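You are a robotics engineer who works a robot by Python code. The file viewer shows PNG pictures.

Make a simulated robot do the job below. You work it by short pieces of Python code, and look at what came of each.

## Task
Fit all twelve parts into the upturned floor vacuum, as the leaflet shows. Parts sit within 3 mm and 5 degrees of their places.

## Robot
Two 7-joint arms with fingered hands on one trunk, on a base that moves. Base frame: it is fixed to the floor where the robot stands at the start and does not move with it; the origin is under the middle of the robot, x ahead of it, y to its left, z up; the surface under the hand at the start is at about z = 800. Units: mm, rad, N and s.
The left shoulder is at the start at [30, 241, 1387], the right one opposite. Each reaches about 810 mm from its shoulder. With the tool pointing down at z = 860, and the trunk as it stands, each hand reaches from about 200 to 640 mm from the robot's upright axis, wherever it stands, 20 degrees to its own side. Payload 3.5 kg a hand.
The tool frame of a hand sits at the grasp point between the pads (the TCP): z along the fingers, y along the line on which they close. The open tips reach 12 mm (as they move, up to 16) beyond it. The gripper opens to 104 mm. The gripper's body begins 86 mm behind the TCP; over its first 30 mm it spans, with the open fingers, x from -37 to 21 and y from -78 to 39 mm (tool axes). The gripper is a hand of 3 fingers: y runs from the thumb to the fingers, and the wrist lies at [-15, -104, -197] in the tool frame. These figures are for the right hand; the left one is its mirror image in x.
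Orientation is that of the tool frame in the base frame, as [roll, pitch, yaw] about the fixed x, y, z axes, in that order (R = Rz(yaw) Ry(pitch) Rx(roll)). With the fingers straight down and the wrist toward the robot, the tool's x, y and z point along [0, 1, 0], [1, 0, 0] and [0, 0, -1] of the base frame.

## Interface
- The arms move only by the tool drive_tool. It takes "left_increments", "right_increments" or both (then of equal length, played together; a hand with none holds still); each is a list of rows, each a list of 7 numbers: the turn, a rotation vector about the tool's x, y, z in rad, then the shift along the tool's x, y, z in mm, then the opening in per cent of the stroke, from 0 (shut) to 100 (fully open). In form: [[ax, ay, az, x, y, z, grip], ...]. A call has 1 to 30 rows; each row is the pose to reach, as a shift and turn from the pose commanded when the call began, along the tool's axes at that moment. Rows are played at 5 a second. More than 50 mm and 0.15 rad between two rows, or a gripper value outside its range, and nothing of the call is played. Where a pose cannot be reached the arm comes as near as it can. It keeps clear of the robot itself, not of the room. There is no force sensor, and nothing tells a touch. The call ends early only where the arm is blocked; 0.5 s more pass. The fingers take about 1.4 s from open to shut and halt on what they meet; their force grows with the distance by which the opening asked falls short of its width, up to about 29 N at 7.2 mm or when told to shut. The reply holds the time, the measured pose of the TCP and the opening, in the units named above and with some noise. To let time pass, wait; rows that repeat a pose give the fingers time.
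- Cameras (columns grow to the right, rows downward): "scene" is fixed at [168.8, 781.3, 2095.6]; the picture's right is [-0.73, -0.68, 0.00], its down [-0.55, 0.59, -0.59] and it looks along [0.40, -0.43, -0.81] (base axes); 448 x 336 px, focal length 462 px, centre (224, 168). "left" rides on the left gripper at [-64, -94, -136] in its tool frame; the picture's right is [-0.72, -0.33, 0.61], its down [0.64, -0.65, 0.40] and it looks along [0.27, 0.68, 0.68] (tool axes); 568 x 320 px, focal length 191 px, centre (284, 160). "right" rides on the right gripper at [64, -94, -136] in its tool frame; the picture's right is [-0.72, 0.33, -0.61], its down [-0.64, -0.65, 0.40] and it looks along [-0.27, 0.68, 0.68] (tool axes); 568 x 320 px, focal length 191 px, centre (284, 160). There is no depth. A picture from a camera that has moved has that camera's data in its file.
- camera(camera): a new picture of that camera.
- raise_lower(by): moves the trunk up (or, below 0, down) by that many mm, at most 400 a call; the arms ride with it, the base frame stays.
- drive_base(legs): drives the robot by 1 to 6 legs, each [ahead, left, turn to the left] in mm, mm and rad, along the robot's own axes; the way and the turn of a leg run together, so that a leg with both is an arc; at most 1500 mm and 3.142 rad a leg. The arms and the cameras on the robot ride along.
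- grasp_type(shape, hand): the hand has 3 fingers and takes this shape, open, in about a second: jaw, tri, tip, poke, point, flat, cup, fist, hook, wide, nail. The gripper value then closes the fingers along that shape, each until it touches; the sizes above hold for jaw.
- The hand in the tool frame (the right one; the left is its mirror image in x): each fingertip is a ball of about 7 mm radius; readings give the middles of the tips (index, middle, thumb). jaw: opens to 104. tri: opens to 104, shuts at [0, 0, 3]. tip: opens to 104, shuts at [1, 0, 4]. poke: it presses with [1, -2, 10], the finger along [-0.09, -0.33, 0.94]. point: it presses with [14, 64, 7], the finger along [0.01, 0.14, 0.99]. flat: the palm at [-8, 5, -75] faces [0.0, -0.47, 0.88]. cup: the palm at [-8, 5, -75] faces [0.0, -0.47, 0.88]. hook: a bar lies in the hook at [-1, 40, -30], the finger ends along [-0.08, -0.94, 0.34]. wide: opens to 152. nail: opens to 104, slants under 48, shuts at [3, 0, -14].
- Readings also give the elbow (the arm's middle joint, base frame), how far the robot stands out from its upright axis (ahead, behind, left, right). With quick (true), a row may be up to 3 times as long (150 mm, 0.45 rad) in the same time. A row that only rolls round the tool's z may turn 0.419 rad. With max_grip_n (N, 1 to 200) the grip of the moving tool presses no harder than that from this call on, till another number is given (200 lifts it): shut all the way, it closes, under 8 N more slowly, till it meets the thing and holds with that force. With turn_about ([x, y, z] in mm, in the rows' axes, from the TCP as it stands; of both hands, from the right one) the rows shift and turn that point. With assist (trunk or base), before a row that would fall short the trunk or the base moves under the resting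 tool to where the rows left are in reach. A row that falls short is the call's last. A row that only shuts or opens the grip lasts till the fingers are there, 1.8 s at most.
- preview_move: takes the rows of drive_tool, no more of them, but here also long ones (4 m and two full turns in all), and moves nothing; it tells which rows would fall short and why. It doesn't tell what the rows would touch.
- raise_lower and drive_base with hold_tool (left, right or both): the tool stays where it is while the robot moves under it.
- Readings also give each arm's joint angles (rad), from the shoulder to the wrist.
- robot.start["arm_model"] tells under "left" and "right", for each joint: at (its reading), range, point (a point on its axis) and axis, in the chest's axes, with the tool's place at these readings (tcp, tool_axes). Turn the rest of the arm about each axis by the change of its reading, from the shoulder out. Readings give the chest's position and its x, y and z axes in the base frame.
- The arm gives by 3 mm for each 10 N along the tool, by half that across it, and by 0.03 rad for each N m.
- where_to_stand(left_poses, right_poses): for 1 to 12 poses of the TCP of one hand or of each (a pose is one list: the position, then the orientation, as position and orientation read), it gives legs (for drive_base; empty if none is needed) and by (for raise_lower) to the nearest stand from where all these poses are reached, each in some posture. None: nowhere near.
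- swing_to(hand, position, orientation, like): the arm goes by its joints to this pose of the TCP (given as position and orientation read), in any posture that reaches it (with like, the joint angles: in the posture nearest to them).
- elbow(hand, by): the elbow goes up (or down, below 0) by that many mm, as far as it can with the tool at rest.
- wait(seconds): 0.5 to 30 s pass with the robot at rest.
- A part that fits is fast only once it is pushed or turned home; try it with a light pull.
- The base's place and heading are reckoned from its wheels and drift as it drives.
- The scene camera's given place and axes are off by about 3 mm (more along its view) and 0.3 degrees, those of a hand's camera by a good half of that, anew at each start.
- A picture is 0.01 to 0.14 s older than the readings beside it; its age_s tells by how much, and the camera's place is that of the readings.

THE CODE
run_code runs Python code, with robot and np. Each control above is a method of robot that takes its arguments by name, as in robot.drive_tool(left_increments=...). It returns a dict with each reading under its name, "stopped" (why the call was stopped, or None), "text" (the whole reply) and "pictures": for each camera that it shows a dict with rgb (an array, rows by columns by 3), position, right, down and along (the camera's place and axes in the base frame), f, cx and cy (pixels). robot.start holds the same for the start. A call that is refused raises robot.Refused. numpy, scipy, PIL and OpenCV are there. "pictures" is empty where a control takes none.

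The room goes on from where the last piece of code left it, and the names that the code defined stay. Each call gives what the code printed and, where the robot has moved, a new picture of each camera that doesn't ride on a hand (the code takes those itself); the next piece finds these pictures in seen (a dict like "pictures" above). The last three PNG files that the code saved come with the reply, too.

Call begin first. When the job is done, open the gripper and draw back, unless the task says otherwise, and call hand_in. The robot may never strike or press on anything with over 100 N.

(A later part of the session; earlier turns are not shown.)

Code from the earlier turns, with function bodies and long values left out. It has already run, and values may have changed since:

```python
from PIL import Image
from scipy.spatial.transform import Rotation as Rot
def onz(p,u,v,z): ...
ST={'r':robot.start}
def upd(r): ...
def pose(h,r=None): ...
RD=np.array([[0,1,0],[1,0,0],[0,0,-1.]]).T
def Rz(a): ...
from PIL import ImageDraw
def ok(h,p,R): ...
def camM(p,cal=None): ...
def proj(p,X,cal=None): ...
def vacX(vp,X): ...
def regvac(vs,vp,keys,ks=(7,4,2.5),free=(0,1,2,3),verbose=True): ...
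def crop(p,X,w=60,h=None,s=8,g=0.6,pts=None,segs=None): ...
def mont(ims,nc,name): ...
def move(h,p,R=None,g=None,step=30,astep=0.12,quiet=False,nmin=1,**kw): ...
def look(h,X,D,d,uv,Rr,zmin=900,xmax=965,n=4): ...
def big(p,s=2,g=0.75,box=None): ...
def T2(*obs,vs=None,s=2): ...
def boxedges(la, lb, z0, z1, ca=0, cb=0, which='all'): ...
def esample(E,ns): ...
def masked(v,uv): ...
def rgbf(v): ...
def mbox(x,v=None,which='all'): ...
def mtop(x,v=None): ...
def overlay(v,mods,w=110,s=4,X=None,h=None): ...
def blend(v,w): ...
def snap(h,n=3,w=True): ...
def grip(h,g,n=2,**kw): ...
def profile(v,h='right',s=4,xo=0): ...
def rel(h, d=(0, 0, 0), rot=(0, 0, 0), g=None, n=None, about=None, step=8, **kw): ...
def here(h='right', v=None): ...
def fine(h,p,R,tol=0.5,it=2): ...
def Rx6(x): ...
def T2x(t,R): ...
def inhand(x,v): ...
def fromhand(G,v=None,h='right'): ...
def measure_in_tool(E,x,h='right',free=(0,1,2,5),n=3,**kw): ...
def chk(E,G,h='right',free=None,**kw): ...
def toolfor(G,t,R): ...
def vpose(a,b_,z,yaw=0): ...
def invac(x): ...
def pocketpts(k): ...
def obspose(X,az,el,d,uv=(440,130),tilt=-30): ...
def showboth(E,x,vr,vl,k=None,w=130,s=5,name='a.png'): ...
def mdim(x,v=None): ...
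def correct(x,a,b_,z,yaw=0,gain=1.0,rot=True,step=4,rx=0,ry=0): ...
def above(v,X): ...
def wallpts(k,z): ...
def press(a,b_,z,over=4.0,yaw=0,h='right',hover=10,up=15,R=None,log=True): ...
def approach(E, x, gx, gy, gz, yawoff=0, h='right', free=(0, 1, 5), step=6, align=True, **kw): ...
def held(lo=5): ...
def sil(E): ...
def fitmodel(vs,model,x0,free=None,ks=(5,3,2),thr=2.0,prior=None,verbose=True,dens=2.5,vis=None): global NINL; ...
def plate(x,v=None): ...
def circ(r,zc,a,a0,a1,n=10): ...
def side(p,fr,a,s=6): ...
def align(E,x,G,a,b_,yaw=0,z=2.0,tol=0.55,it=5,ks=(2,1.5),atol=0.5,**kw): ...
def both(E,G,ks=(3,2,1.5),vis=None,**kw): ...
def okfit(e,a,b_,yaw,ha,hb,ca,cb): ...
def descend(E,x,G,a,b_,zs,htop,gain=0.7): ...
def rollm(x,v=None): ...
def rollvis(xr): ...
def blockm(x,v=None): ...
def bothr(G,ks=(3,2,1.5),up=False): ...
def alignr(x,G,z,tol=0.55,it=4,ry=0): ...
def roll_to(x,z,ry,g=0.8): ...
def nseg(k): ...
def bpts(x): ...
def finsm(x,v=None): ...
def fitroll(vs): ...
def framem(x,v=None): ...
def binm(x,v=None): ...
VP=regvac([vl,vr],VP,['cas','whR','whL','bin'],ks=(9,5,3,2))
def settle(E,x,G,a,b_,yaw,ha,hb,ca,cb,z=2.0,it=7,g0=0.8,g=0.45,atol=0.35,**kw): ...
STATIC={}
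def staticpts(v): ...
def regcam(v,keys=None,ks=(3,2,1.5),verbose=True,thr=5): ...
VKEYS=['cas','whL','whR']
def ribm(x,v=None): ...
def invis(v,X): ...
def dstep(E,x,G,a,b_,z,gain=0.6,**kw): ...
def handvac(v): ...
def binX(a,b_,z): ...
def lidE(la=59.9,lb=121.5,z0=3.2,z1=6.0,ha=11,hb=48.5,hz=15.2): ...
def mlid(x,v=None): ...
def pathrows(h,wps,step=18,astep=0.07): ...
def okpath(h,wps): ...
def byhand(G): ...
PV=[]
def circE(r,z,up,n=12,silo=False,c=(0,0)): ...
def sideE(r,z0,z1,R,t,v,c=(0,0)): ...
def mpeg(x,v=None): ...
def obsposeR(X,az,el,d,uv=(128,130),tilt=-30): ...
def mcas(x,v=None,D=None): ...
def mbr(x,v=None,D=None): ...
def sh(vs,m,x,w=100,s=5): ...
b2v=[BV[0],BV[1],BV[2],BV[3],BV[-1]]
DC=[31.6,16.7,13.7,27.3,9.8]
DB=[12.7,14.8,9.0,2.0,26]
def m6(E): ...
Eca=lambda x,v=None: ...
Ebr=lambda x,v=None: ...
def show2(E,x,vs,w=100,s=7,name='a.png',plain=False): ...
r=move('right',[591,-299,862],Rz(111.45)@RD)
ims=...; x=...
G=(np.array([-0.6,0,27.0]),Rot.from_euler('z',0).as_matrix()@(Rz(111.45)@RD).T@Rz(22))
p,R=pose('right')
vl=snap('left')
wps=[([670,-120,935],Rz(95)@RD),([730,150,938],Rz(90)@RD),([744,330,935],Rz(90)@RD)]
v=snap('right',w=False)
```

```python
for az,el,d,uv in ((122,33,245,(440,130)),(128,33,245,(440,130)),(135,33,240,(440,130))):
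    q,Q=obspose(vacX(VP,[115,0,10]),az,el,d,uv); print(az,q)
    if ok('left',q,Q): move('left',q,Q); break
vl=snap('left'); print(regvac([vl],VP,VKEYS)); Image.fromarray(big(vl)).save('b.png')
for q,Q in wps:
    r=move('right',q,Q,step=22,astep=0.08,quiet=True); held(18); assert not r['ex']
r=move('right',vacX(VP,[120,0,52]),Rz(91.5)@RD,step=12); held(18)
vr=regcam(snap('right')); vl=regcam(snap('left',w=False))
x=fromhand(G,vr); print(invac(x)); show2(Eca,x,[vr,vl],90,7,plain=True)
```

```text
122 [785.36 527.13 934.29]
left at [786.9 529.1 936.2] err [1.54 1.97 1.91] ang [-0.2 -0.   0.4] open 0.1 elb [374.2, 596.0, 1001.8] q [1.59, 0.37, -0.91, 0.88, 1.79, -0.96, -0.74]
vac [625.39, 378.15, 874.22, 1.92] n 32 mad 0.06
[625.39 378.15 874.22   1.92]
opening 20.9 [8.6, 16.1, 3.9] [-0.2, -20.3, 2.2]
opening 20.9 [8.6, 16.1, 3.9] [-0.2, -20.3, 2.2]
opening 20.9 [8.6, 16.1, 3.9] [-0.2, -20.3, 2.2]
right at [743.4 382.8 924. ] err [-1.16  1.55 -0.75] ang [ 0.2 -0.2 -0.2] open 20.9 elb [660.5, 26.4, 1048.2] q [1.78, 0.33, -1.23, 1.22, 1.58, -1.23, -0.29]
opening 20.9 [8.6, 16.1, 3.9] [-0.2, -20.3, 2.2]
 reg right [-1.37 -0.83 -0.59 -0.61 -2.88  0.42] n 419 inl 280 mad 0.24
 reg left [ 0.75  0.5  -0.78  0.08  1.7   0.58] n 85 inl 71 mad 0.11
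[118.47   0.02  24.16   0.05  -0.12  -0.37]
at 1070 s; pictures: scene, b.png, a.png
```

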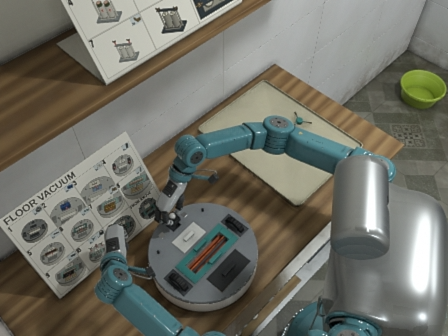

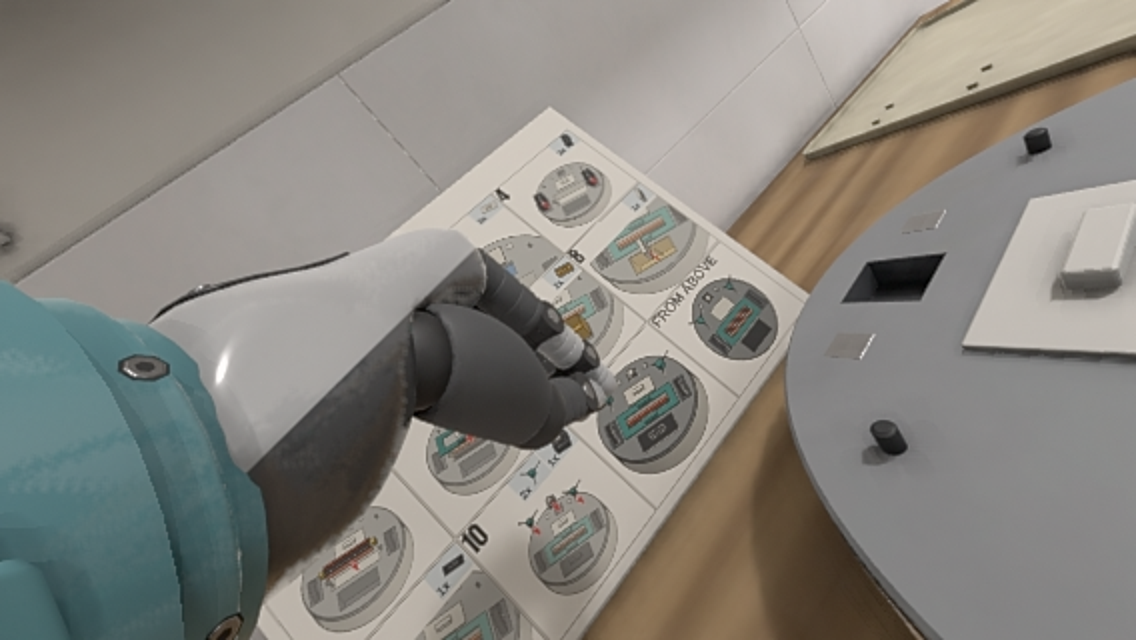

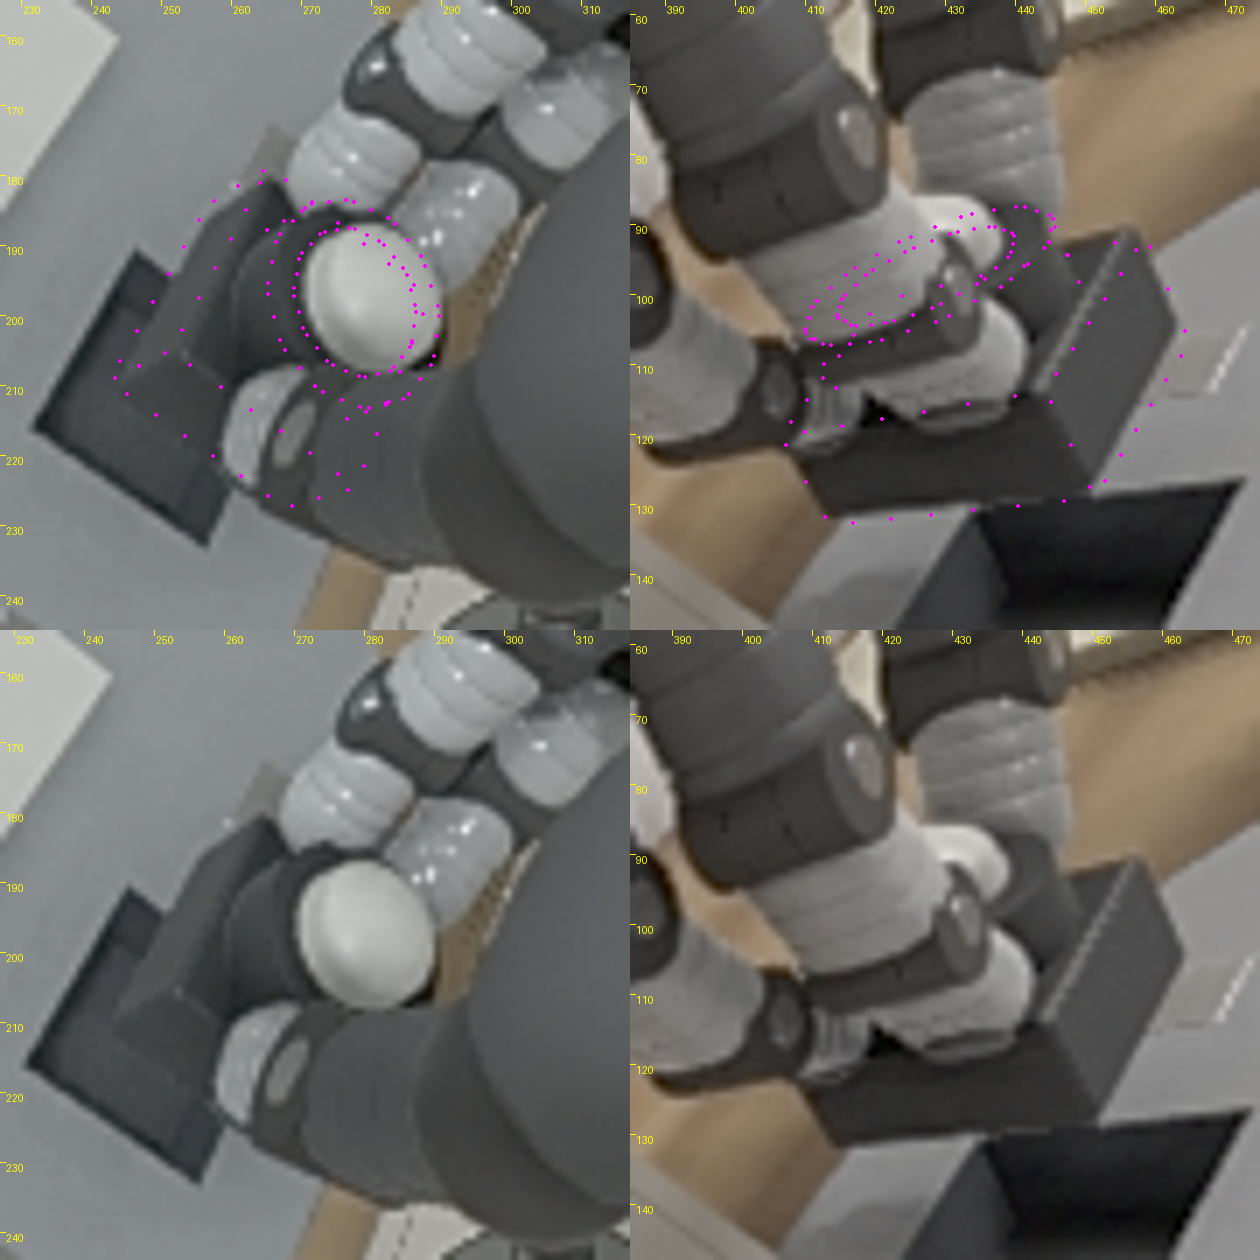

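```python
def staticpts(v):
    Xs=[];Ts=[]
    for E,xv in STATIC.values():
        R=Rz(VP[3])@Rx6(xv); t=vacX(VP,xv[:3])
        if callable(E): E=E(v,R,t)
        X,T,N1,N2=esample(E,[max(3,int(np.linalg.norm(e[1]-e[0])/3.5)) for e in E])
        X=X@R.T+t;T=T@R.T;N1=N1@R.T;N2=N2@R.T
        d=camM(v)[0]-X; d/=np.linalg.norm(d,axis=1)[:,None]; nn=np.linalg.norm(N1,axis=1); d1=(d*N1).sum(1)/nn; d2=(d*N2).sum(1)
        g=np.where(nn>1.5,(d1*d2<0)&(d2>0),((d1>0.08)|(d2>0.08))&~((np.abs(d1)<0.08)|(np.abs(d2)<0.08)))
        Xs.append(X[g]);Ts.append(T[g])
    return (np.vstack(Xs),np.vstack(Ts)) if Xs else (np.zeros((0,3)),np.zeros((0,3)))
pegE=lambda v,R,t: circE(3.62,9.5,True,8,True)+sideE(3.62,0,9.5,R,t,v)
STATIC['pegR']=(pegE,np.array([88.0,-93.9,0,0,0,0])); STATIC['pegL']=(pegE,np.array([87.9,93.9,0,0,0,0]))
vtray=v
def pseudo(vr,vimg):
    q={k:vr[k] for k in vr if not k.startswith('_') and k not in ('raw','rgbf','gray')}; q['rgb']=vimg['rgb']; return q
print(list(vr.keys()))
def mcas2(x,v=None):
    s,h1,r2,h2,r3=DC if len(x)==6 else x[6:]
    R=Rx6(x[:6]);t=np.array(x[:3],float)
    return boxedges(s,s,0,h1)+sideE(r2,h1,h2,R,t,v),R,t
vl=regcam(vl)
xx=fitmodel([pseudo(vr,vtray),vl],mcas2,x,ks=(3,2,1.5),dens=1.2); print(invac(xx),inhand(xx,vr)[0])
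xx2=fitmodel([pseudo(vr,vtray),vl],mcas2,np.r_[xx,DC],free=range(8),ks=(1.5,1.5),dens=1.2); print(invac(xx2[:6]))
show2(mcas2,xx,[pseudo(vr,vtray),vl],70,10)
```

```text
['position', 'right', 'down', 'along', 'f', 'cx', 'cy', 'age_s', 'rgb', 'hand', 'tp', 'tR', 'base', 'open', 'tips', 'g', 'c', 'raw', 'regpts']
 reg left [ 1.09  0.65 -0.88 -0.76  0.31 -0.31] n 122 inl 110 mad 0.19
[743.63, 379.71, 897.75, -3.83, 2.01, 1.22] n 298 inl 196 mad 0.3 sd [0.11, 0.18, 0.12, 0.51, 0.41, 0.34]
[119.02  -1.5   25.01  -3.83   2.01  -0.89] [-1.17 -1.51 26.15]
[743.86, 379.76, 897.55, -3.8, 0.99, 1.18, 31.59, 17.25, 13.7, 27.3, 9.8] n 298 inl 195 mad 0.24 sd [0.1, 0.15, 0.15, 0.41, 0.41, 0.32, 0.12, 0.18]
[119.25  -1.46  24.81  -3.8    0.99  -0.93]
at 1070 s; pictures: a.png
```

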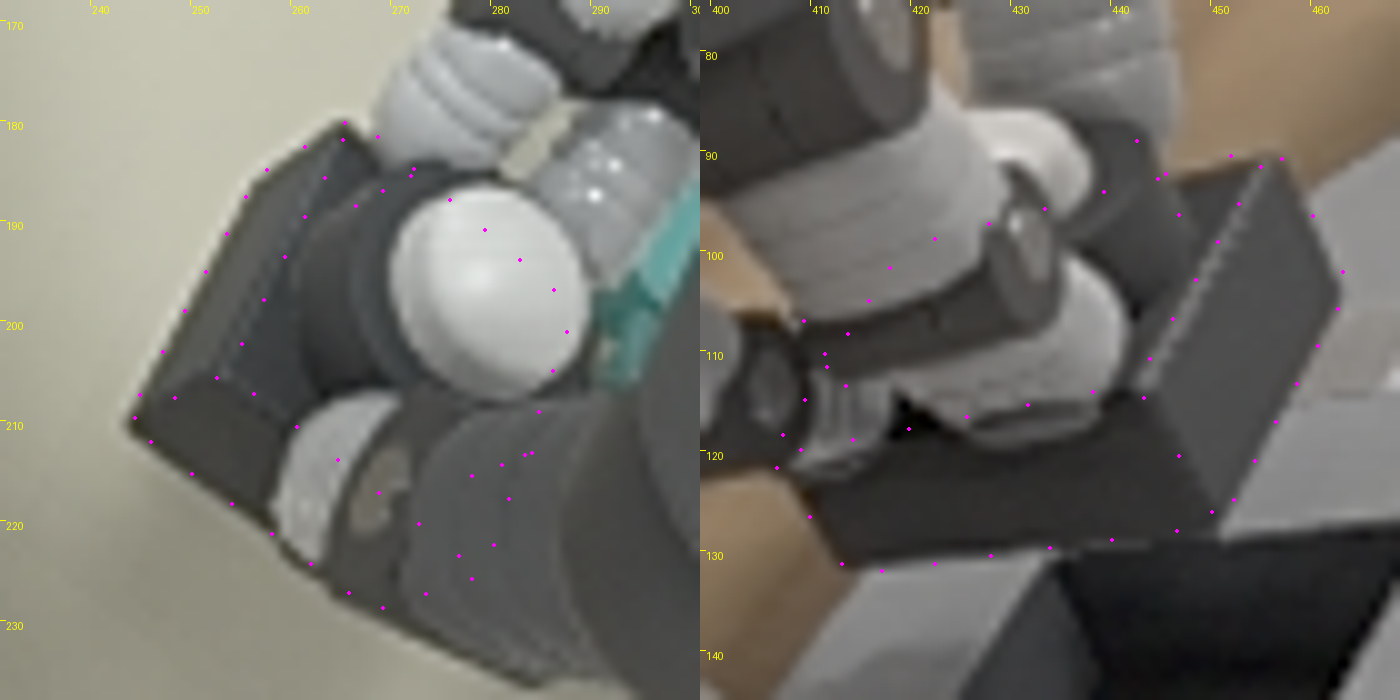

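```python
def pseudo(vr,vimg):
    q={k:vr[k] for k in vr if k not in ('raw','c','g')}; q['rgb']=vimg['rgb']; return q
DC=[31.6,17.2,13.7,27.5,9.8]
def mcas3(x,v=None):
    s,h1,r2,h2,r3=DC if len(x)==6 else x[6:]
    R=Rx6(x[:6]);t=np.array(x[:3],float)
    return boxedges(s,s,0,h1)+sideE(r2,h1,h2,R,t,v),R,t
def mkmask(polys):
    im=Image.new('L',(568,320),0); d=ImageDraw.Draw(im)
    for P in polys: d.polygon(P,fill=1)
    return np.array(im)
mR=mkmask([[(256,224),(258,212),(263,205),(268,204),(262,196),(268,186),(266,175),(300,150),(340,200),(300,260)]])
vp_=pseudo(vr,vtray); vp_['mask']=mR
vl['mask']=mkmask([[(395,118),(406,121),(412,124),(418,120),(426,121),(438,120),(442,110),(440,100),(436,92),(425,80),(390,80)]])
xx=fitmodel([vp_,vl],mcas3,xx,ks=(2.5,2,1.5),dens=1.2); print(invac(xx),inhand(xx,vr)[0])
xx2=fitmodel([vp_,vl],mcas3,np.r_[xx,DC],free=range(8),ks=(1.5,1.5),dens=1.2); print(invac(xx2[:6]))
show2(mcas3,xx,[vp_,vl],70,10)
```

```text
[743.79, 379.9, 897.58, -2.37, 1.37, 2.28] n 230 inl 187 mad 0.15 sd [0.09, 0.18, 0.13, 0.66, 0.34, 0.28]
[119.18  -1.32  24.84  -2.37   1.37   0.17] [-1.34 -1.33 26.32]
[744.0, 379.92, 897.59, -2.38, 0.23, 2.44, 31.7, 17.89, 13.7, 27.5, 9.8] n 236 inl 186 mad 0.12 sd [0.11, 0.15, 0.13, 0.57, 0.5, 0.27, 0.11, 0.28]
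[119.39  -1.31  24.84  -2.38   0.23   0.33]
at 1070 s; pictures: a.png
```

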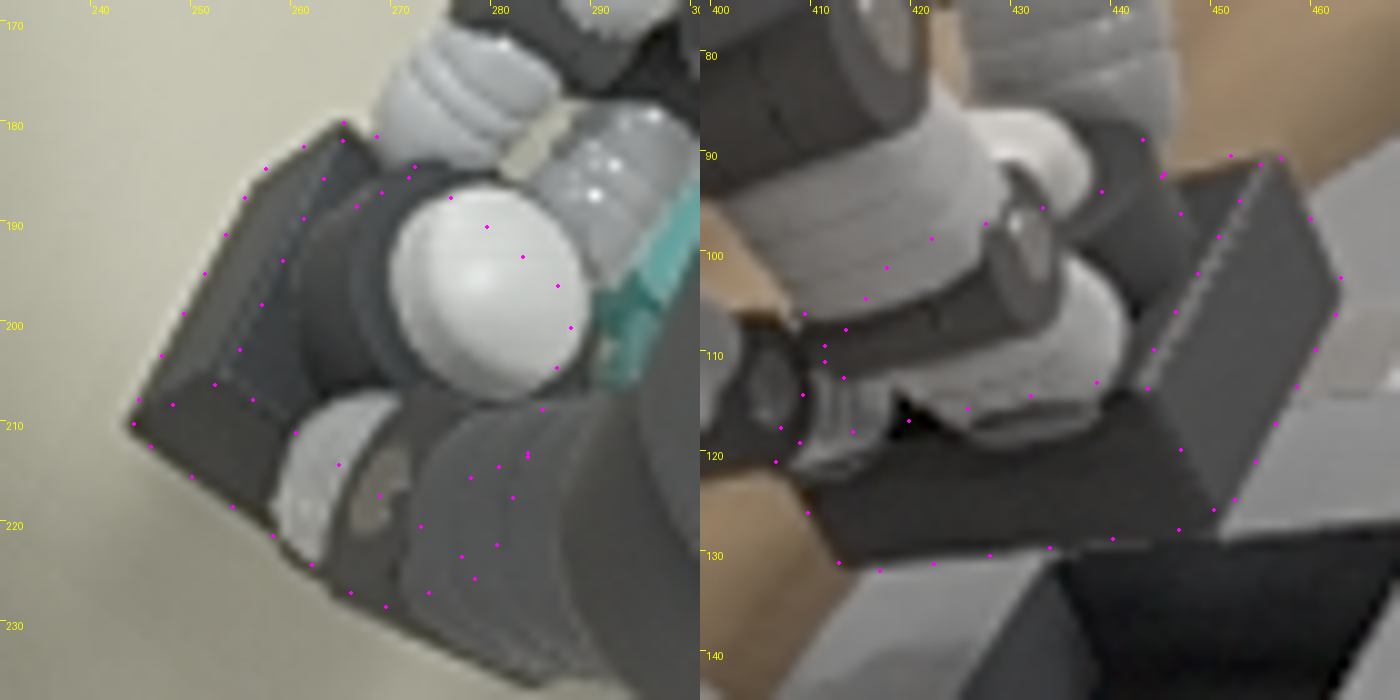

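```python
x=(xx+xx2[:6])/2; Gc=inhand(x,vr); DC=[31.6,17.5,13.7,27.5,9.8]
def casboth():
    vr=regcam(snap('right'),verbose=False); vl=regcam(snap('left',w=False),verbose=False)
    xh=fromhand(Gc,vr); vp_=pseudo(vr,vtray); vp_['mask']=mR
    def vis(v,X):
        if v['hand']=='right': return np.ones(len(X),bool)
        P=(X-xh[:3])@Rx6(xh); return ((P[:,2]<13)|(P[:,0]<-14))&(X[:,2]>VP[2]+0.5)
    xf=fitmodel([vp_,vl],mcas3,xh,free=[0,1,2],ks=(2,1.5),dens=1.2,vis=vis,verbose=False)
    print('hand',invac(xh),'fit',invac(xf)[:3],NINL,'open',ST['r']['right_opening']); return xf,vr,vl
correct(x,119.93,0,8,yaw=0,gain=0.9)
x,vr,vl=casboth()
correct(x,119.93,0,2.2,yaw=0,gain=0.7)
for i in range(6):
    x,vr,vl=casboth(); e=invac(x)
    if okfit(e,119.93,0,0,15.8,15.8,0.45,0.55): break
    correct(x,119.93,0,2.2,yaw=0,gain=0.5)
show2(mcas3,x,[vr,vl],80,8,plain=True)
```

```text
hand [119.82  -0.4    8.05  -0.6    0.18   0.16] fit [119.79  -0.22   7.55] 161 open 21.0
hand [120.3   -0.53   2.37   0.08   0.18   0.19] fit [120.34  -0.33   1.91] 178 open 21.0
hand [120.19  -0.44   2.46   0.07   0.19   0.21] fit [120.22  -0.23   1.94] 170 open 21.0
at 1074 s; pictures: scene, a.png
```

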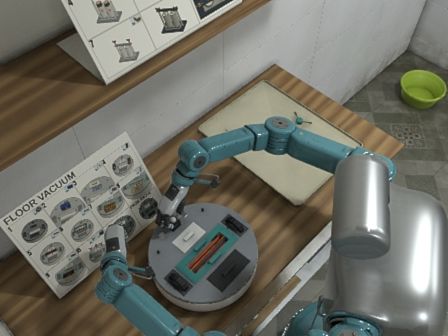

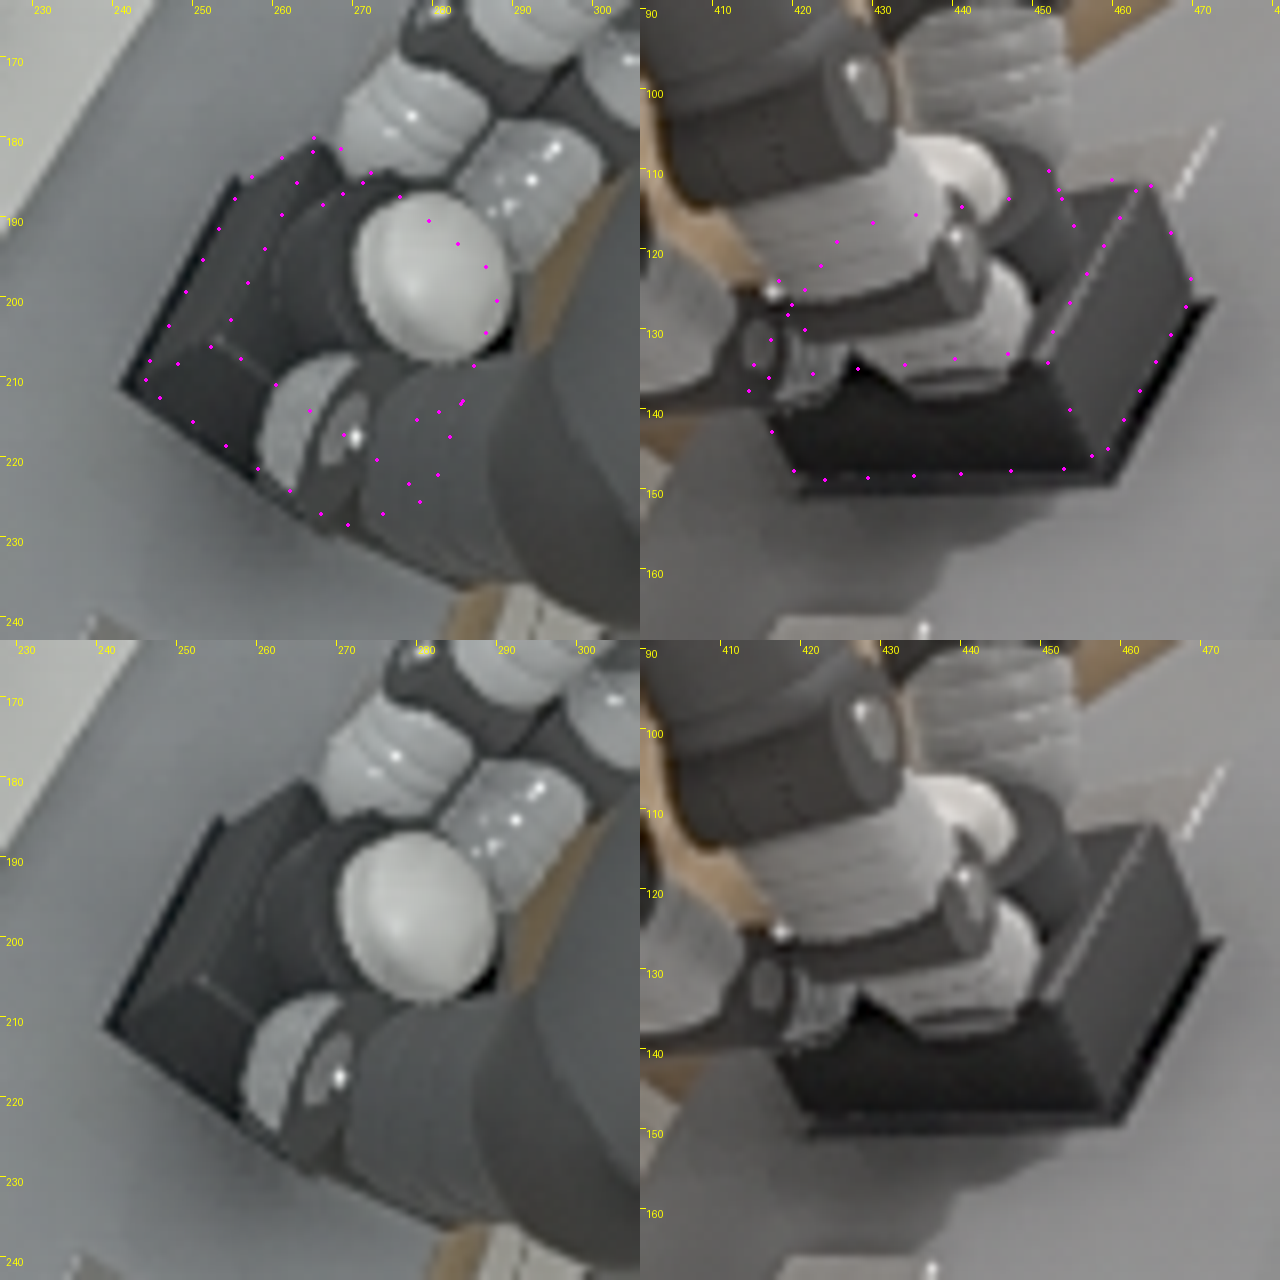

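```python
rel('right',Rz(VP[3])@[-0.15,0.15,-7],step=2.5)
x,vr,vl=casboth(); ims=[crop(vr,x[:3]+[0,0,15],80,s=8),crop(vl,x[:3]+[0,0,15],80,s=8)]
e=invac(x)
if e[2]<-3.5:
    rel('right',Rz(VP[3])@[0,0,-15.5-e[2]],step=3)
    x,vr,vl=casboth(); ims+=[crop(vr,x[:3]+[0,0,15],80,s=8),crop(vl,x[:3]+[0,0,15],80,s=8)]
mont(ims,2,'a.png')
```

```text
hand [125.     1.21  -4.66   0.06   0.21   0.11] fit [124.76   0.98  -4.41] 90 open 22.1
hand [120.47   0.14 -14.31   0.     0.23   0.18] fit [121.14   1.41 -16.77] 106 open 22.1
at 1077 s; pictures: scene, a.png
```

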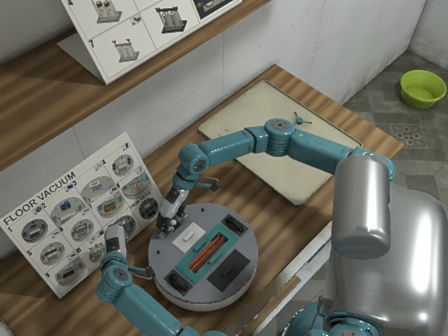

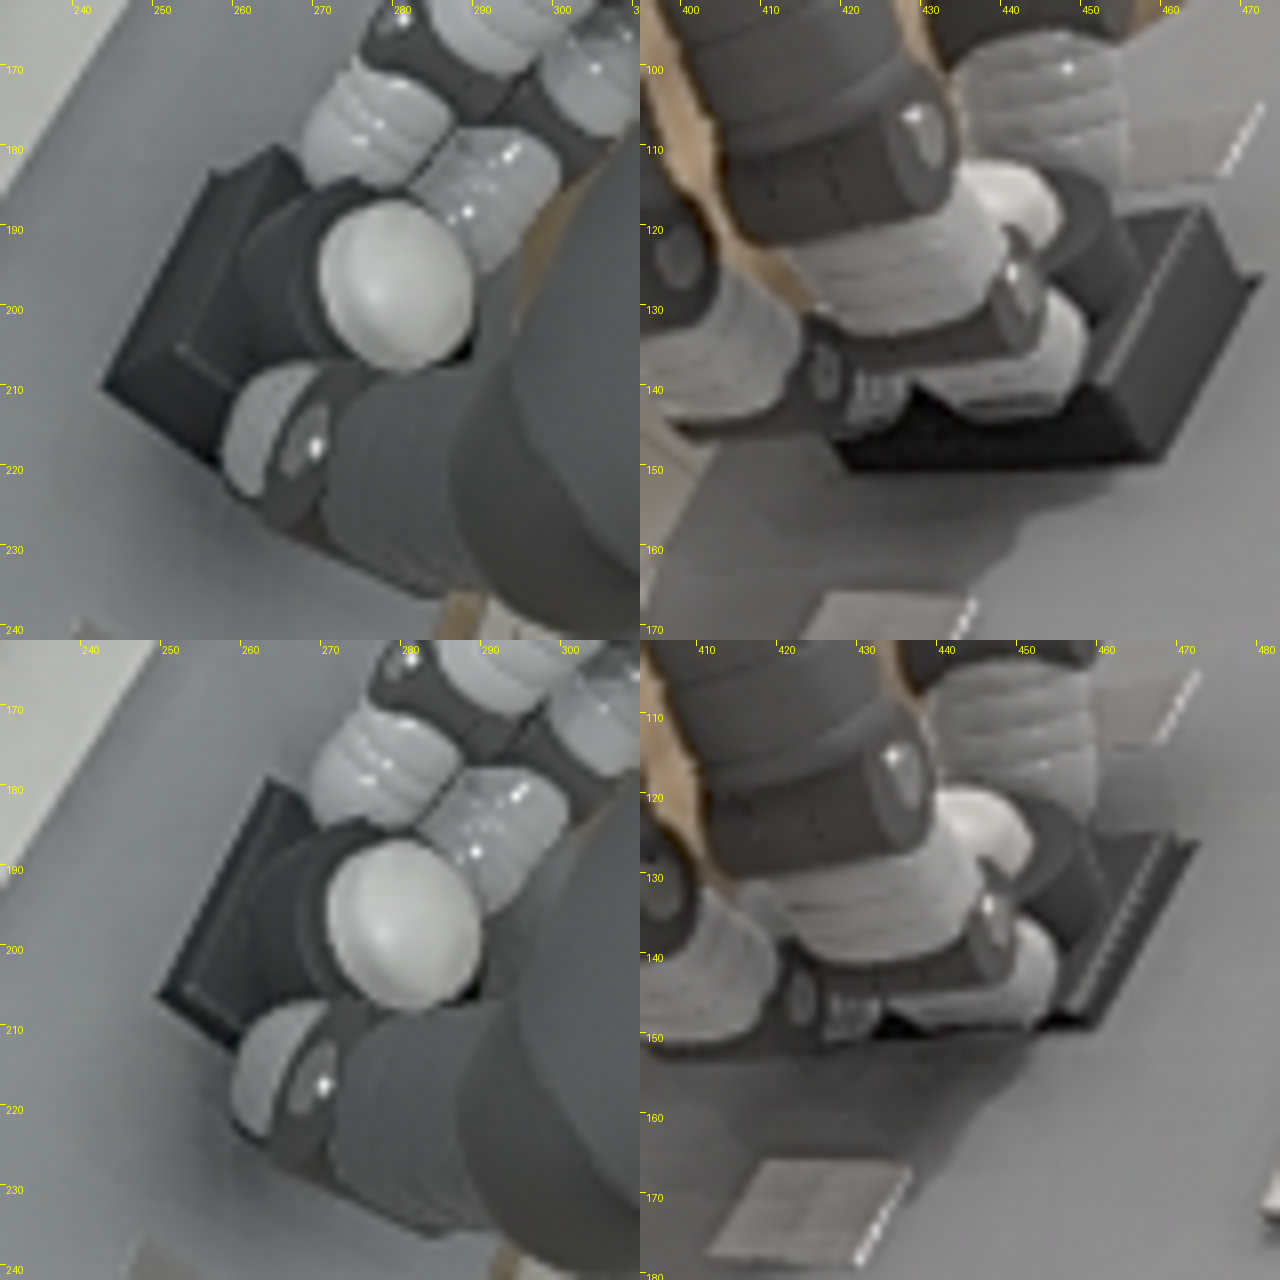

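```python
rel('right',(0,0,-0.8),step=2)
grip('right',33,n=4,max_grip_n=200)
rel('right',(0,0,50),step=7)
def fitcas():
    vr=regcam(snap('right'),keys=['whL','whR'],verbose=False); vl=regcam(snap('left',w=False),keys=['whL','whR'],verbose=False)
    t,R=vpose(119.93,0,-17,0); x=fitmodel([vr,vl],Eca,T2x(t,R),free=[0,1,2],ks=(2.5,1.5),dens=1.2,vis=lambda v,X:X[:,2]>VP[2]+3); print(invac(x)); return x,vr,vl
x,vr,vl=fitcas(); show2(Eca,x,[vr,vl],70,9,plain=True)
```

```text
[745.14, 381.84, 855.12, 0.0, 0.0, 2.11] n 142 inl 90 mad 0.21 sd [0.11, 0.12, 0.13]
[120.61   0.57 -17.62   0.     0.     0.  ]
at 1082 s; pictures: scene, a.png
```

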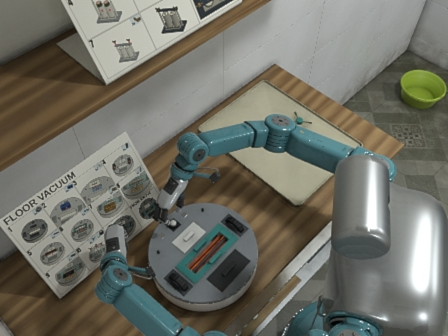

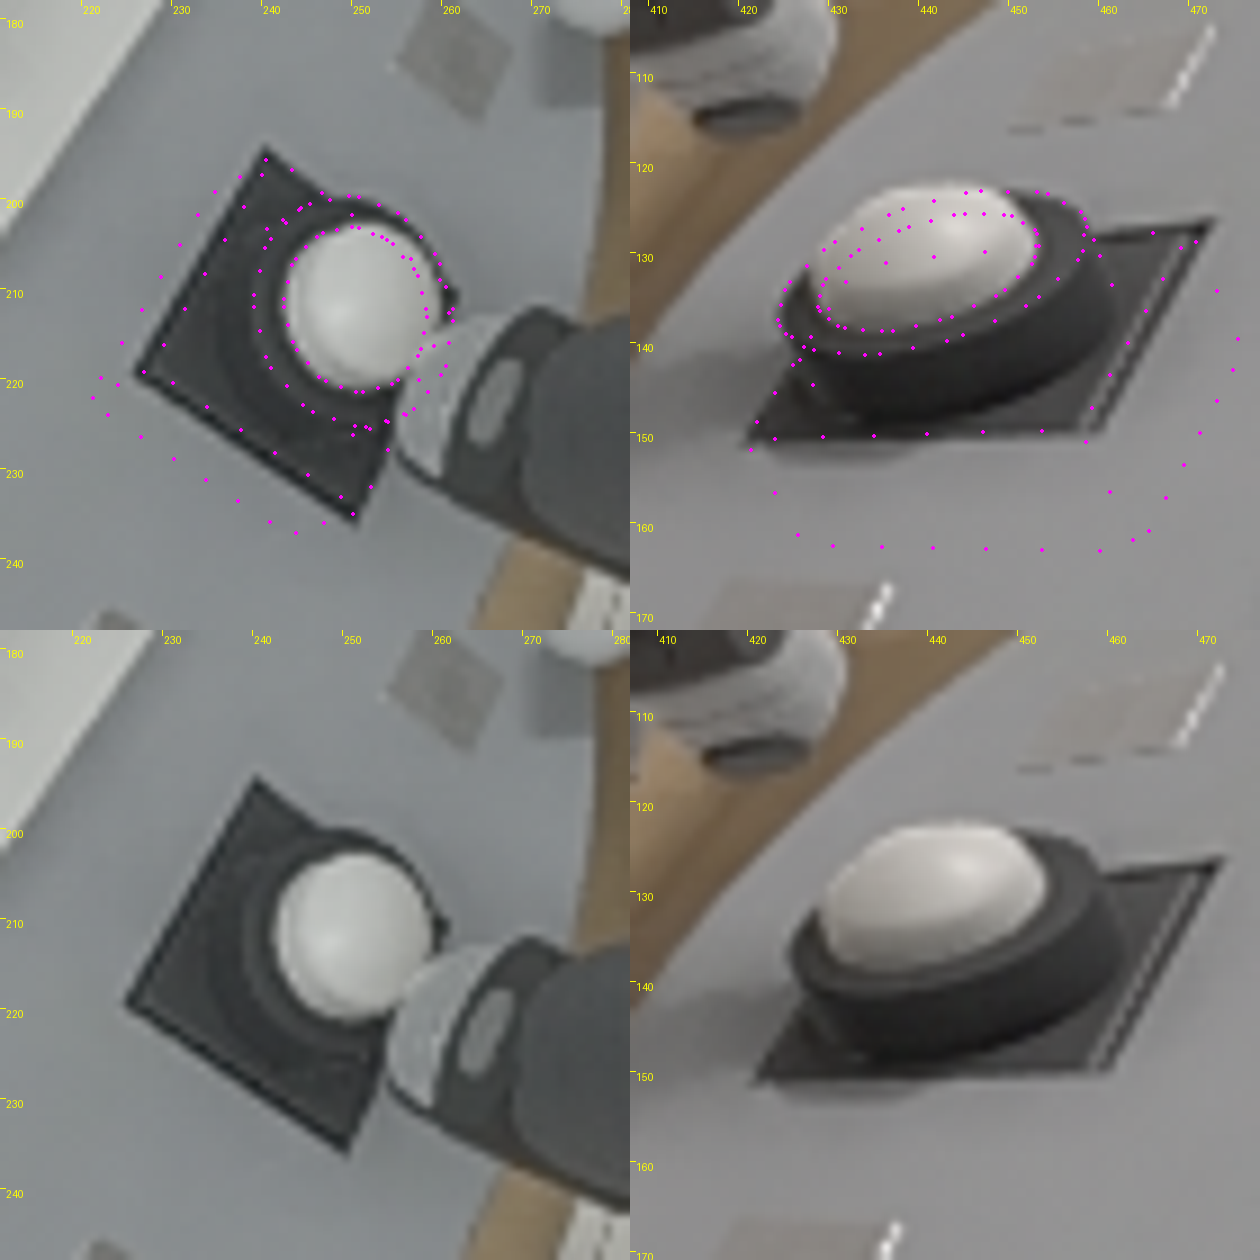

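```python
VKEYS=['whL','whR']
STATIC['cas']=(lambda v,R,t: circE(13.7,27.5,True,12,True)+sideE(13.7,17.5,27.5,R,t,v),np.array([120.5,0.5,-17.6,0,0,0]))
r=upd(robot.grasp_type(shape='poke',hand='right')); upd(robot.wait(seconds=1))
v1,vl1=press(120.4,0.0,16.0,over=6,yaw=90,hover=12,up=45)
x,vr,vl=fitcas(); xcas=x.copy()
mont([crop(v1,x[:3]+[0,0,25],80,s=7),crop(vl1,x[:3]+[0,0,25],80,s=7),crop(vr,x[:3]+[0,0,25],80,s=7),crop(vl,x[:3]+[0,0,25],80,s=7)],2,'a.png')
```

```text
tip bottom at [119.99  -2.95  18.91] asked 10.0 tip [2.0, -2.5, 2.1]
[744.52, 381.5, 855.56, 0.0, 0.0, 2.11] n 151 inl 107 mad 0.27 sd [0.11, 0.13, 0.14]
[119.97   0.25 -17.18   0.     0.     0.  ]
at 1091 s; pictures: scene, a.png
```

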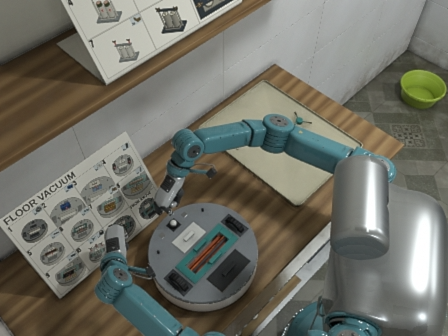

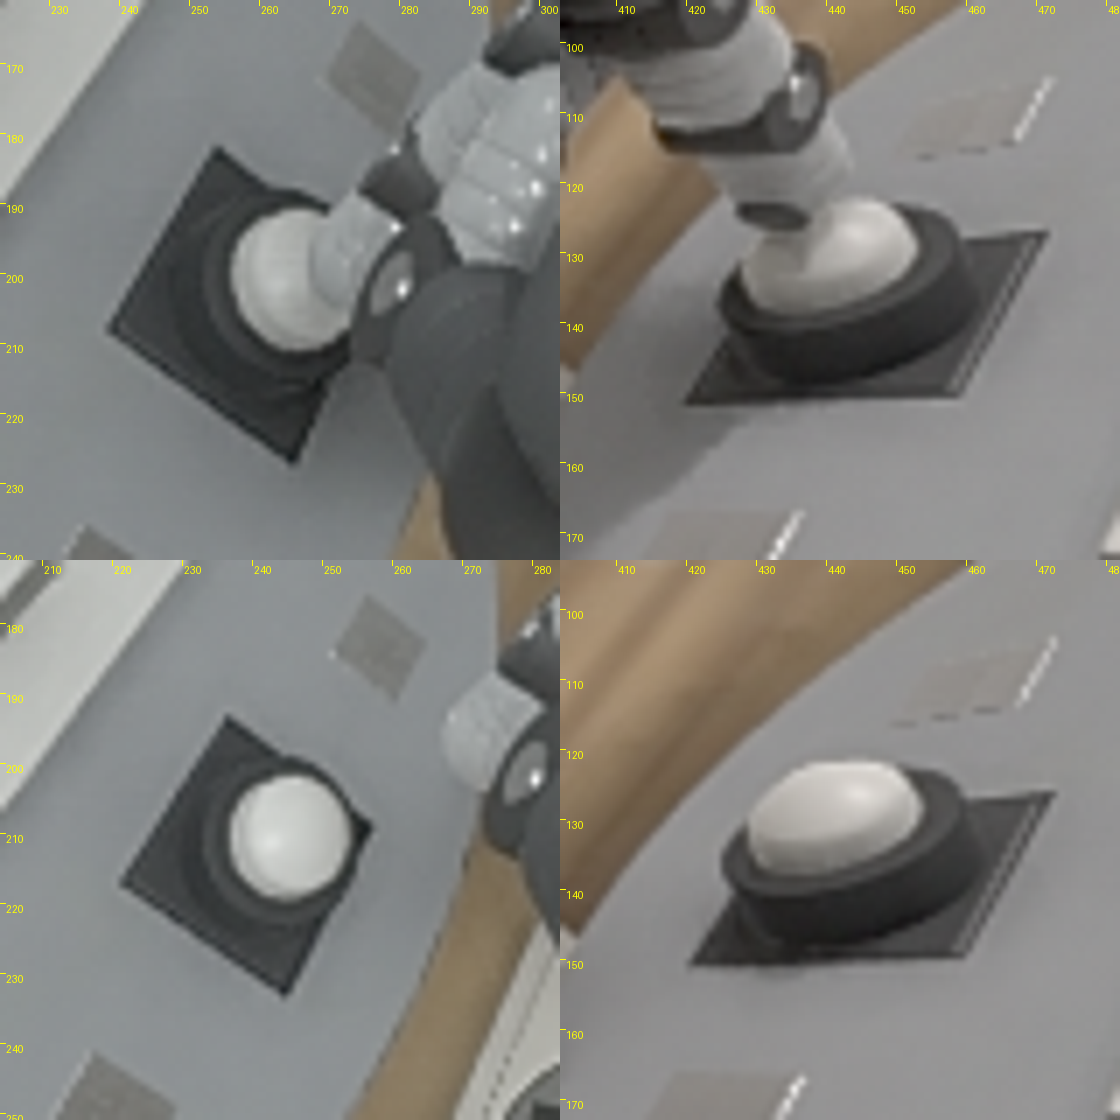

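```python
STATIC['cas']=(STATIC['cas'][0],np.array([119.95,0.1,-17.3,0,0,0]))
p,R=pose('right'); move('right',vacX(VP,[90,-30,75]),Rz(90)@RD,quiet=True)
for b_ in (94,-94):
    for yaw in (-30,30,90,150):
        Q=Rz(VP[3]+yaw)@RD
        t=robot.preview_move(right_increments=pathrows('right',[(vacX(VP,[88,b_,70]),Q),(vacX(VP,[88,b_,5]),Q)],45,0.2))['text']; print(b_,yaw,t.split('\n')[0][:150])
for X,yaws in (([628,-197],(20,80,140)),([758,-259],(-1.6,58.4,118.4))):
    for yaw in yaws:
        Q=Rz(yaw)@RD
        t=robot.preview_move(right_increments=pathrows('right',[([720,100,940],Rz(85)@RD),(X+[900],Q),(X+[810],Q)],45,0.2))['text']; print(X,yaw,t.split('\n')[0][:150])
p,R=pose('left'); print([np.round(Rz(VP[3]).T@(p+R@np.array(q)-VP[:3])) for q in ([0,0,0],[0,0,-60],[0,-40,-120],[15,-104,-197],[-64,-94,-136])])
```

```text
94 -30 right hand would fall short: row 11, 12, 13 (row 11: joint 2 at its end (1 is at the shoulder); short by 14.0 mm and 0.192 rad; no clear posture reach
94 30 every row is in reach
94 90 every row is in reach
94 150 right hand would fall short: row 4, 5, 6, 7, 8 (row 4: the arm is stretched; short by 7.0 mm and 0.052 rad; no clear posture reaches the last pose fro
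-94 -30 every row is in reach
-94 30 every row is in reach
-94 90 every row is in reach
-94 150 every row is in reach
[628, -197] 20 every row is in reach
[628, -197] 80 every row is in reach
[628, -197] 140 every row is in reach
[758, -259] -1.6 every row is in reach
[758, -259] 58.4 every row is in reach
[758, -259] 118.4 every row is in reach
[array([167., 147.,  62.]), array([146., 166., 115.]), array([ 95., 204., 149.]), array([ 28., 270., 185.]), array([ 13., 180., 144.])]
at 1092 s; pictures: scene
```

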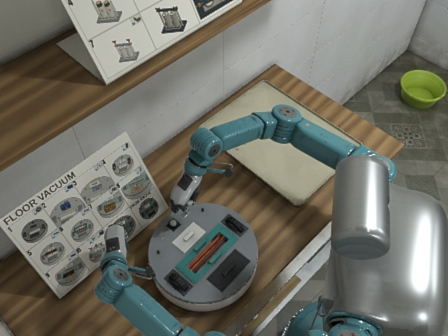

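```python
v=PV[5]; print('leaflet foot',onz(v,255,314,800),onz(v,405,104,800))
for az,el,d in ((122,28,225),(125,30,225)):
    q,Q=obspose(vacX(VP,[80,85,8]),az,el,d); print(q,[np.round(q+Q@np.array(w_)) for w_ in ([0,-50,-60],[15,-104,-197])])
    if ok('left',q,Q):
        move('left',[770,590,945],Q,quiet=True); move('left',q,Q); break
vl=regcam(snap('left')); Image.fromarray(big(vl)).save('a.png')
pg=fitmodel([vl],mpeg,[87.9,93.9,3.62,9.5],free=[0,2,3],ks=(2,1.5))
```

```text
leaflet foot [843.55 749.25 800.  ] [880.94 289.9  800.  ]
[754.73 598.97 914.83] [array([693., 641., 938.]), array([ 606.,  726., 1022.])]
left at [758.5 600.3 917.9] err [3.77 1.33 3.07] ang [ 0.1 -0.1 -0.3] open 0.1 elb [358.5, 611.5, 992.7] q [1.54, 0.42, -0.75, 0.69, 1.91, -1.1, -1.03]
 reg left [ 0.62  0.67 -1.86 -0.61  0.48 -2.37] n 130 inl 118 mad 0.12
[87.95, 93.9, 3.66, 9.76] n 33 inl 30 mad 0.1 sd [0.14, 0.12, 0.24]
at 1095 s; pictures: scene, a.png
```

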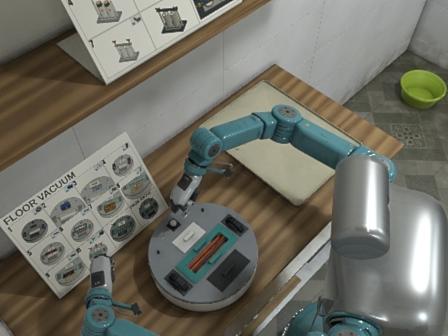

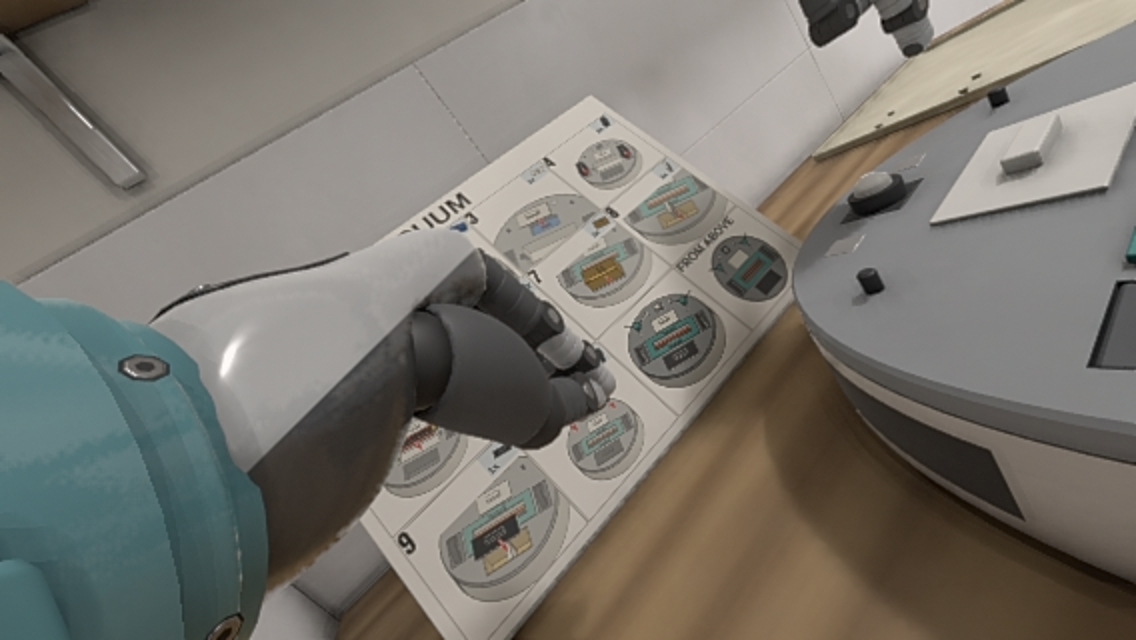

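```python
wps=[([720,100,945],Rz(80)@RD),([680,-120,920],Rz(45)@RD),([628,-197,870],Rz(20)@RD)]
assert okpath('right',wps)
for q,Q in wps:
    r=move('right',q,Q); assert not r['ex']
upd(robot.grasp_type(shape='tip',hand='right')); grip('right',35,n=6); print(ST['r']['right_fingertips'])
x=np.r_[628.2,-196.9,804.1,0,0,49.9]
x=approach(Ebr,x,-0.2,0,40,yawoff=-30,dens=1.5,ks=(4,3,2))
x=approach(Ebr,x,-0.2,0,27,yawoff=-30,dens=1.5,ks=(3,2))
x,G,v=measure_in_tool(Ebr,x,free=(0,1,5),dens=1.5); print(G[0],ST['r']['right_elbow']); show2(Ebr,x,[v],110,7,plain=True)
```

```text
right at [718.3 102.9 941.2] err [-1.7  2.9 -3.8] ang [ 0.5 -0.2  0.2] open 0.2 elb [593.3, -241.5, 1052.8] q [1.67, 1.27, -1.08, 2.01, 1.79, -1.24, -0.2]
right at [ 680.8 -122.9  925.5] err [ 0.8 -2.9  5.5] ang [-0.   0.3 -0.2] open 0.2 elb [373.8, -341.8, 1091.8] q [1.65, 2.1, -1.22, 2.22, 1.89, -1.03, -0.21]
right at [ 628.7 -197.3  869.1] err [ 0.7 -0.3 -0.9] ang [-0.2 -0.3 -0.2] open 0.2 elb [267.2, -323.9, 1101.9] q [1.65, 2.46, -1.49, 2.39, 1.61, -0.79, 0.05]
[[0.8, 25.3, 4.1], [-8.8, -5.3, -47.2], [0.2, -25.2, 3.1]]
 was [ 1.11 -1.57 65.08] x [ 627.88 -197.15  804.1     0.      0.     50.55]
 was [-1.1   0.65 40.67] x [ 628.09 -196.97  804.1     0.      0.     51.7 ]
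[628.33, -195.9, 804.1, 0.0, 0.0, 52.3] n 41 inl 22 mad 0.34 sd [0.29, 0.25, 0.99]
[ 0.94  0.66 26.13] [273.2, -326.4, 1096.6]
at 1108 s; pictures: scene, a.png
```

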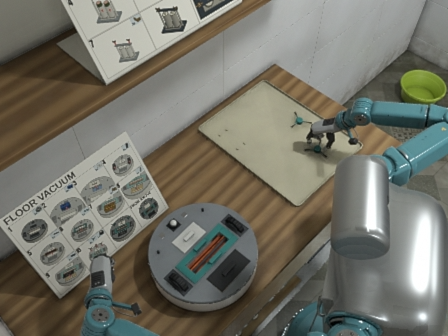

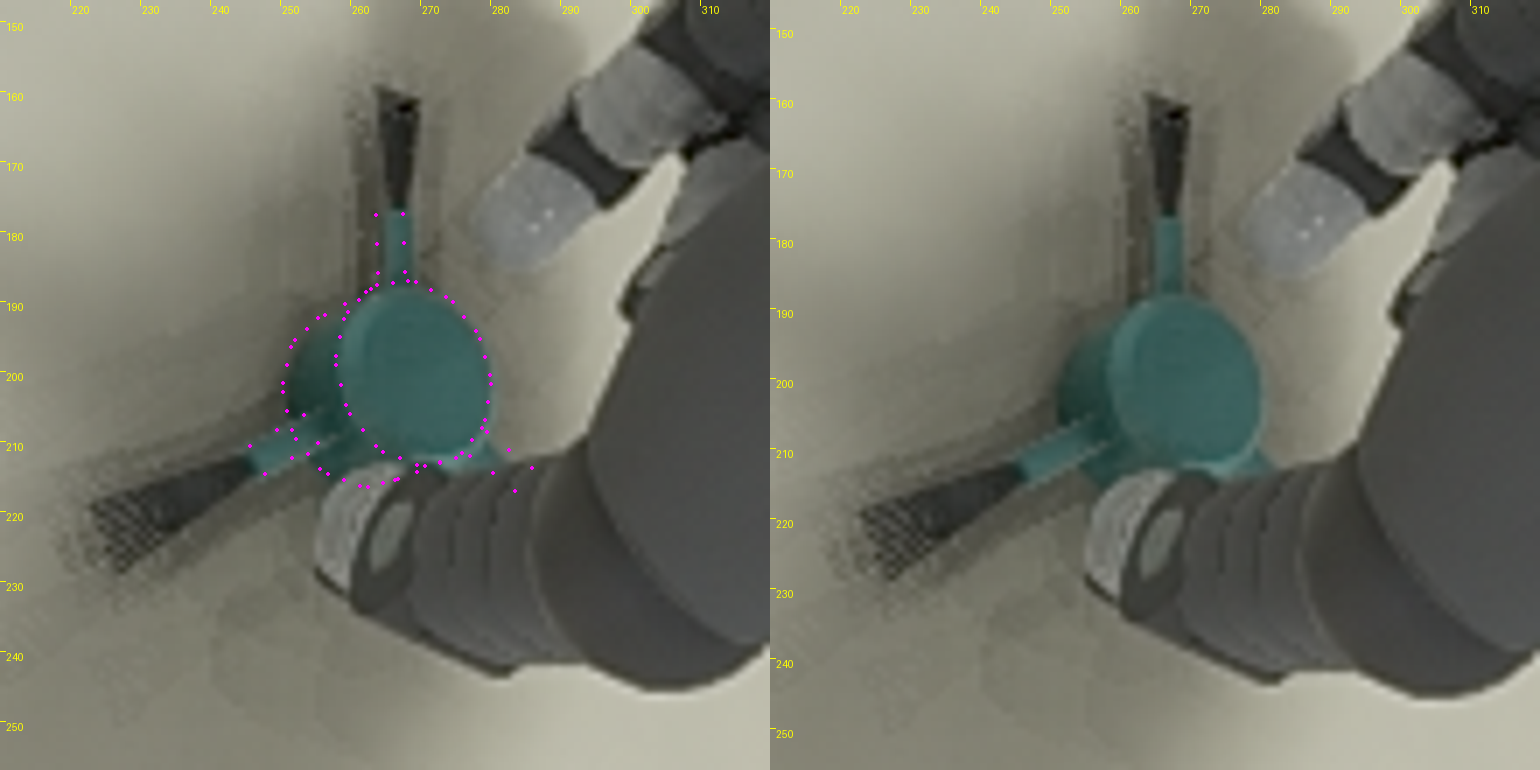

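```python
def teal(v,mask=None):
    q=dict(v); a=np.asarray(v['rgb'],np.float32); c=(a[...,1]*0.7+a[...,2]*0.3-a[...,0])*2.5
    q['c']=np.dstack([c,c,c]); q['mask']=np.zeros((320,568),np.uint8) if mask is None else mask; return q
def thumbmask(v):
    # thumb and palm outline in the right camera, shifted with the thumb tip
    t=v['tips'][2]; o,C=camM(v); tp,tR=here('right',v); uv=proj(v,tp+tR@t); uv0=proj(v,tp+tR@np.array([0.2,-25.2,3.1])); d=uv-uv0
    P=np.array([(253,228),(255,218),(260,212),(268,212),(290,210),(300,190),(340,190),(340,260),(260,260)],float)+d
    return mkmask([[tuple(p) for p in P]])
def brfit(vs,x,free=(0,1,5),ks=(2.5,1.5),verbose=True,**kw):
    return fitmodel([teal(v,thumbmask(v) if v['hand']=='right' else None) for v in vs],Ebr,x,free=list(free),ks=ks,dens=1.2,thr=6,verbose=verbose,**kw)
for z0 in (804.1,):
    x=brfit([v],np.r_[628.2,-196.9,z0,0,0,49.9]); print(inhand(x,v)[0])
xx=fitmodel([teal(w_) for w_ in b2v]+[teal(v,thumbmask(v))],mbr,np.r_[x,DB],free=[0,1,2,5,6,7,8,9],ks=(2,1.5),dens=1.2,thr=6)
tv=teal(v); tv['rgb']=np.clip(tv['c']*1.5+40,0,255)*(1-0.5*thumbmask(v)[...,None])
mont([overlay(v,[(Ebr,x)],80,9),overlay(tv,[(Ebr,x)],80,9)],2,'a.png')
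```

```text
[628.18, -197.2, 804.1, 0.0, 0.0, 49.86] n 94 inl 86 mad 0.09 sd [0.15, 0.1, 0.33]
[-0.2   0.04 26.13]
[628.01, -197.16, 804.44, 0.0, 0.0, 49.8, 12.58, 14.78, 8.73, 1.95, 26.0] n 737 inl 561 mad 0.24 sd [0.06, 0.05, 0.17, 0.13, 0.05, 0.24, 0.19, 0.04]
at 1108 s; pictures: a.png
```

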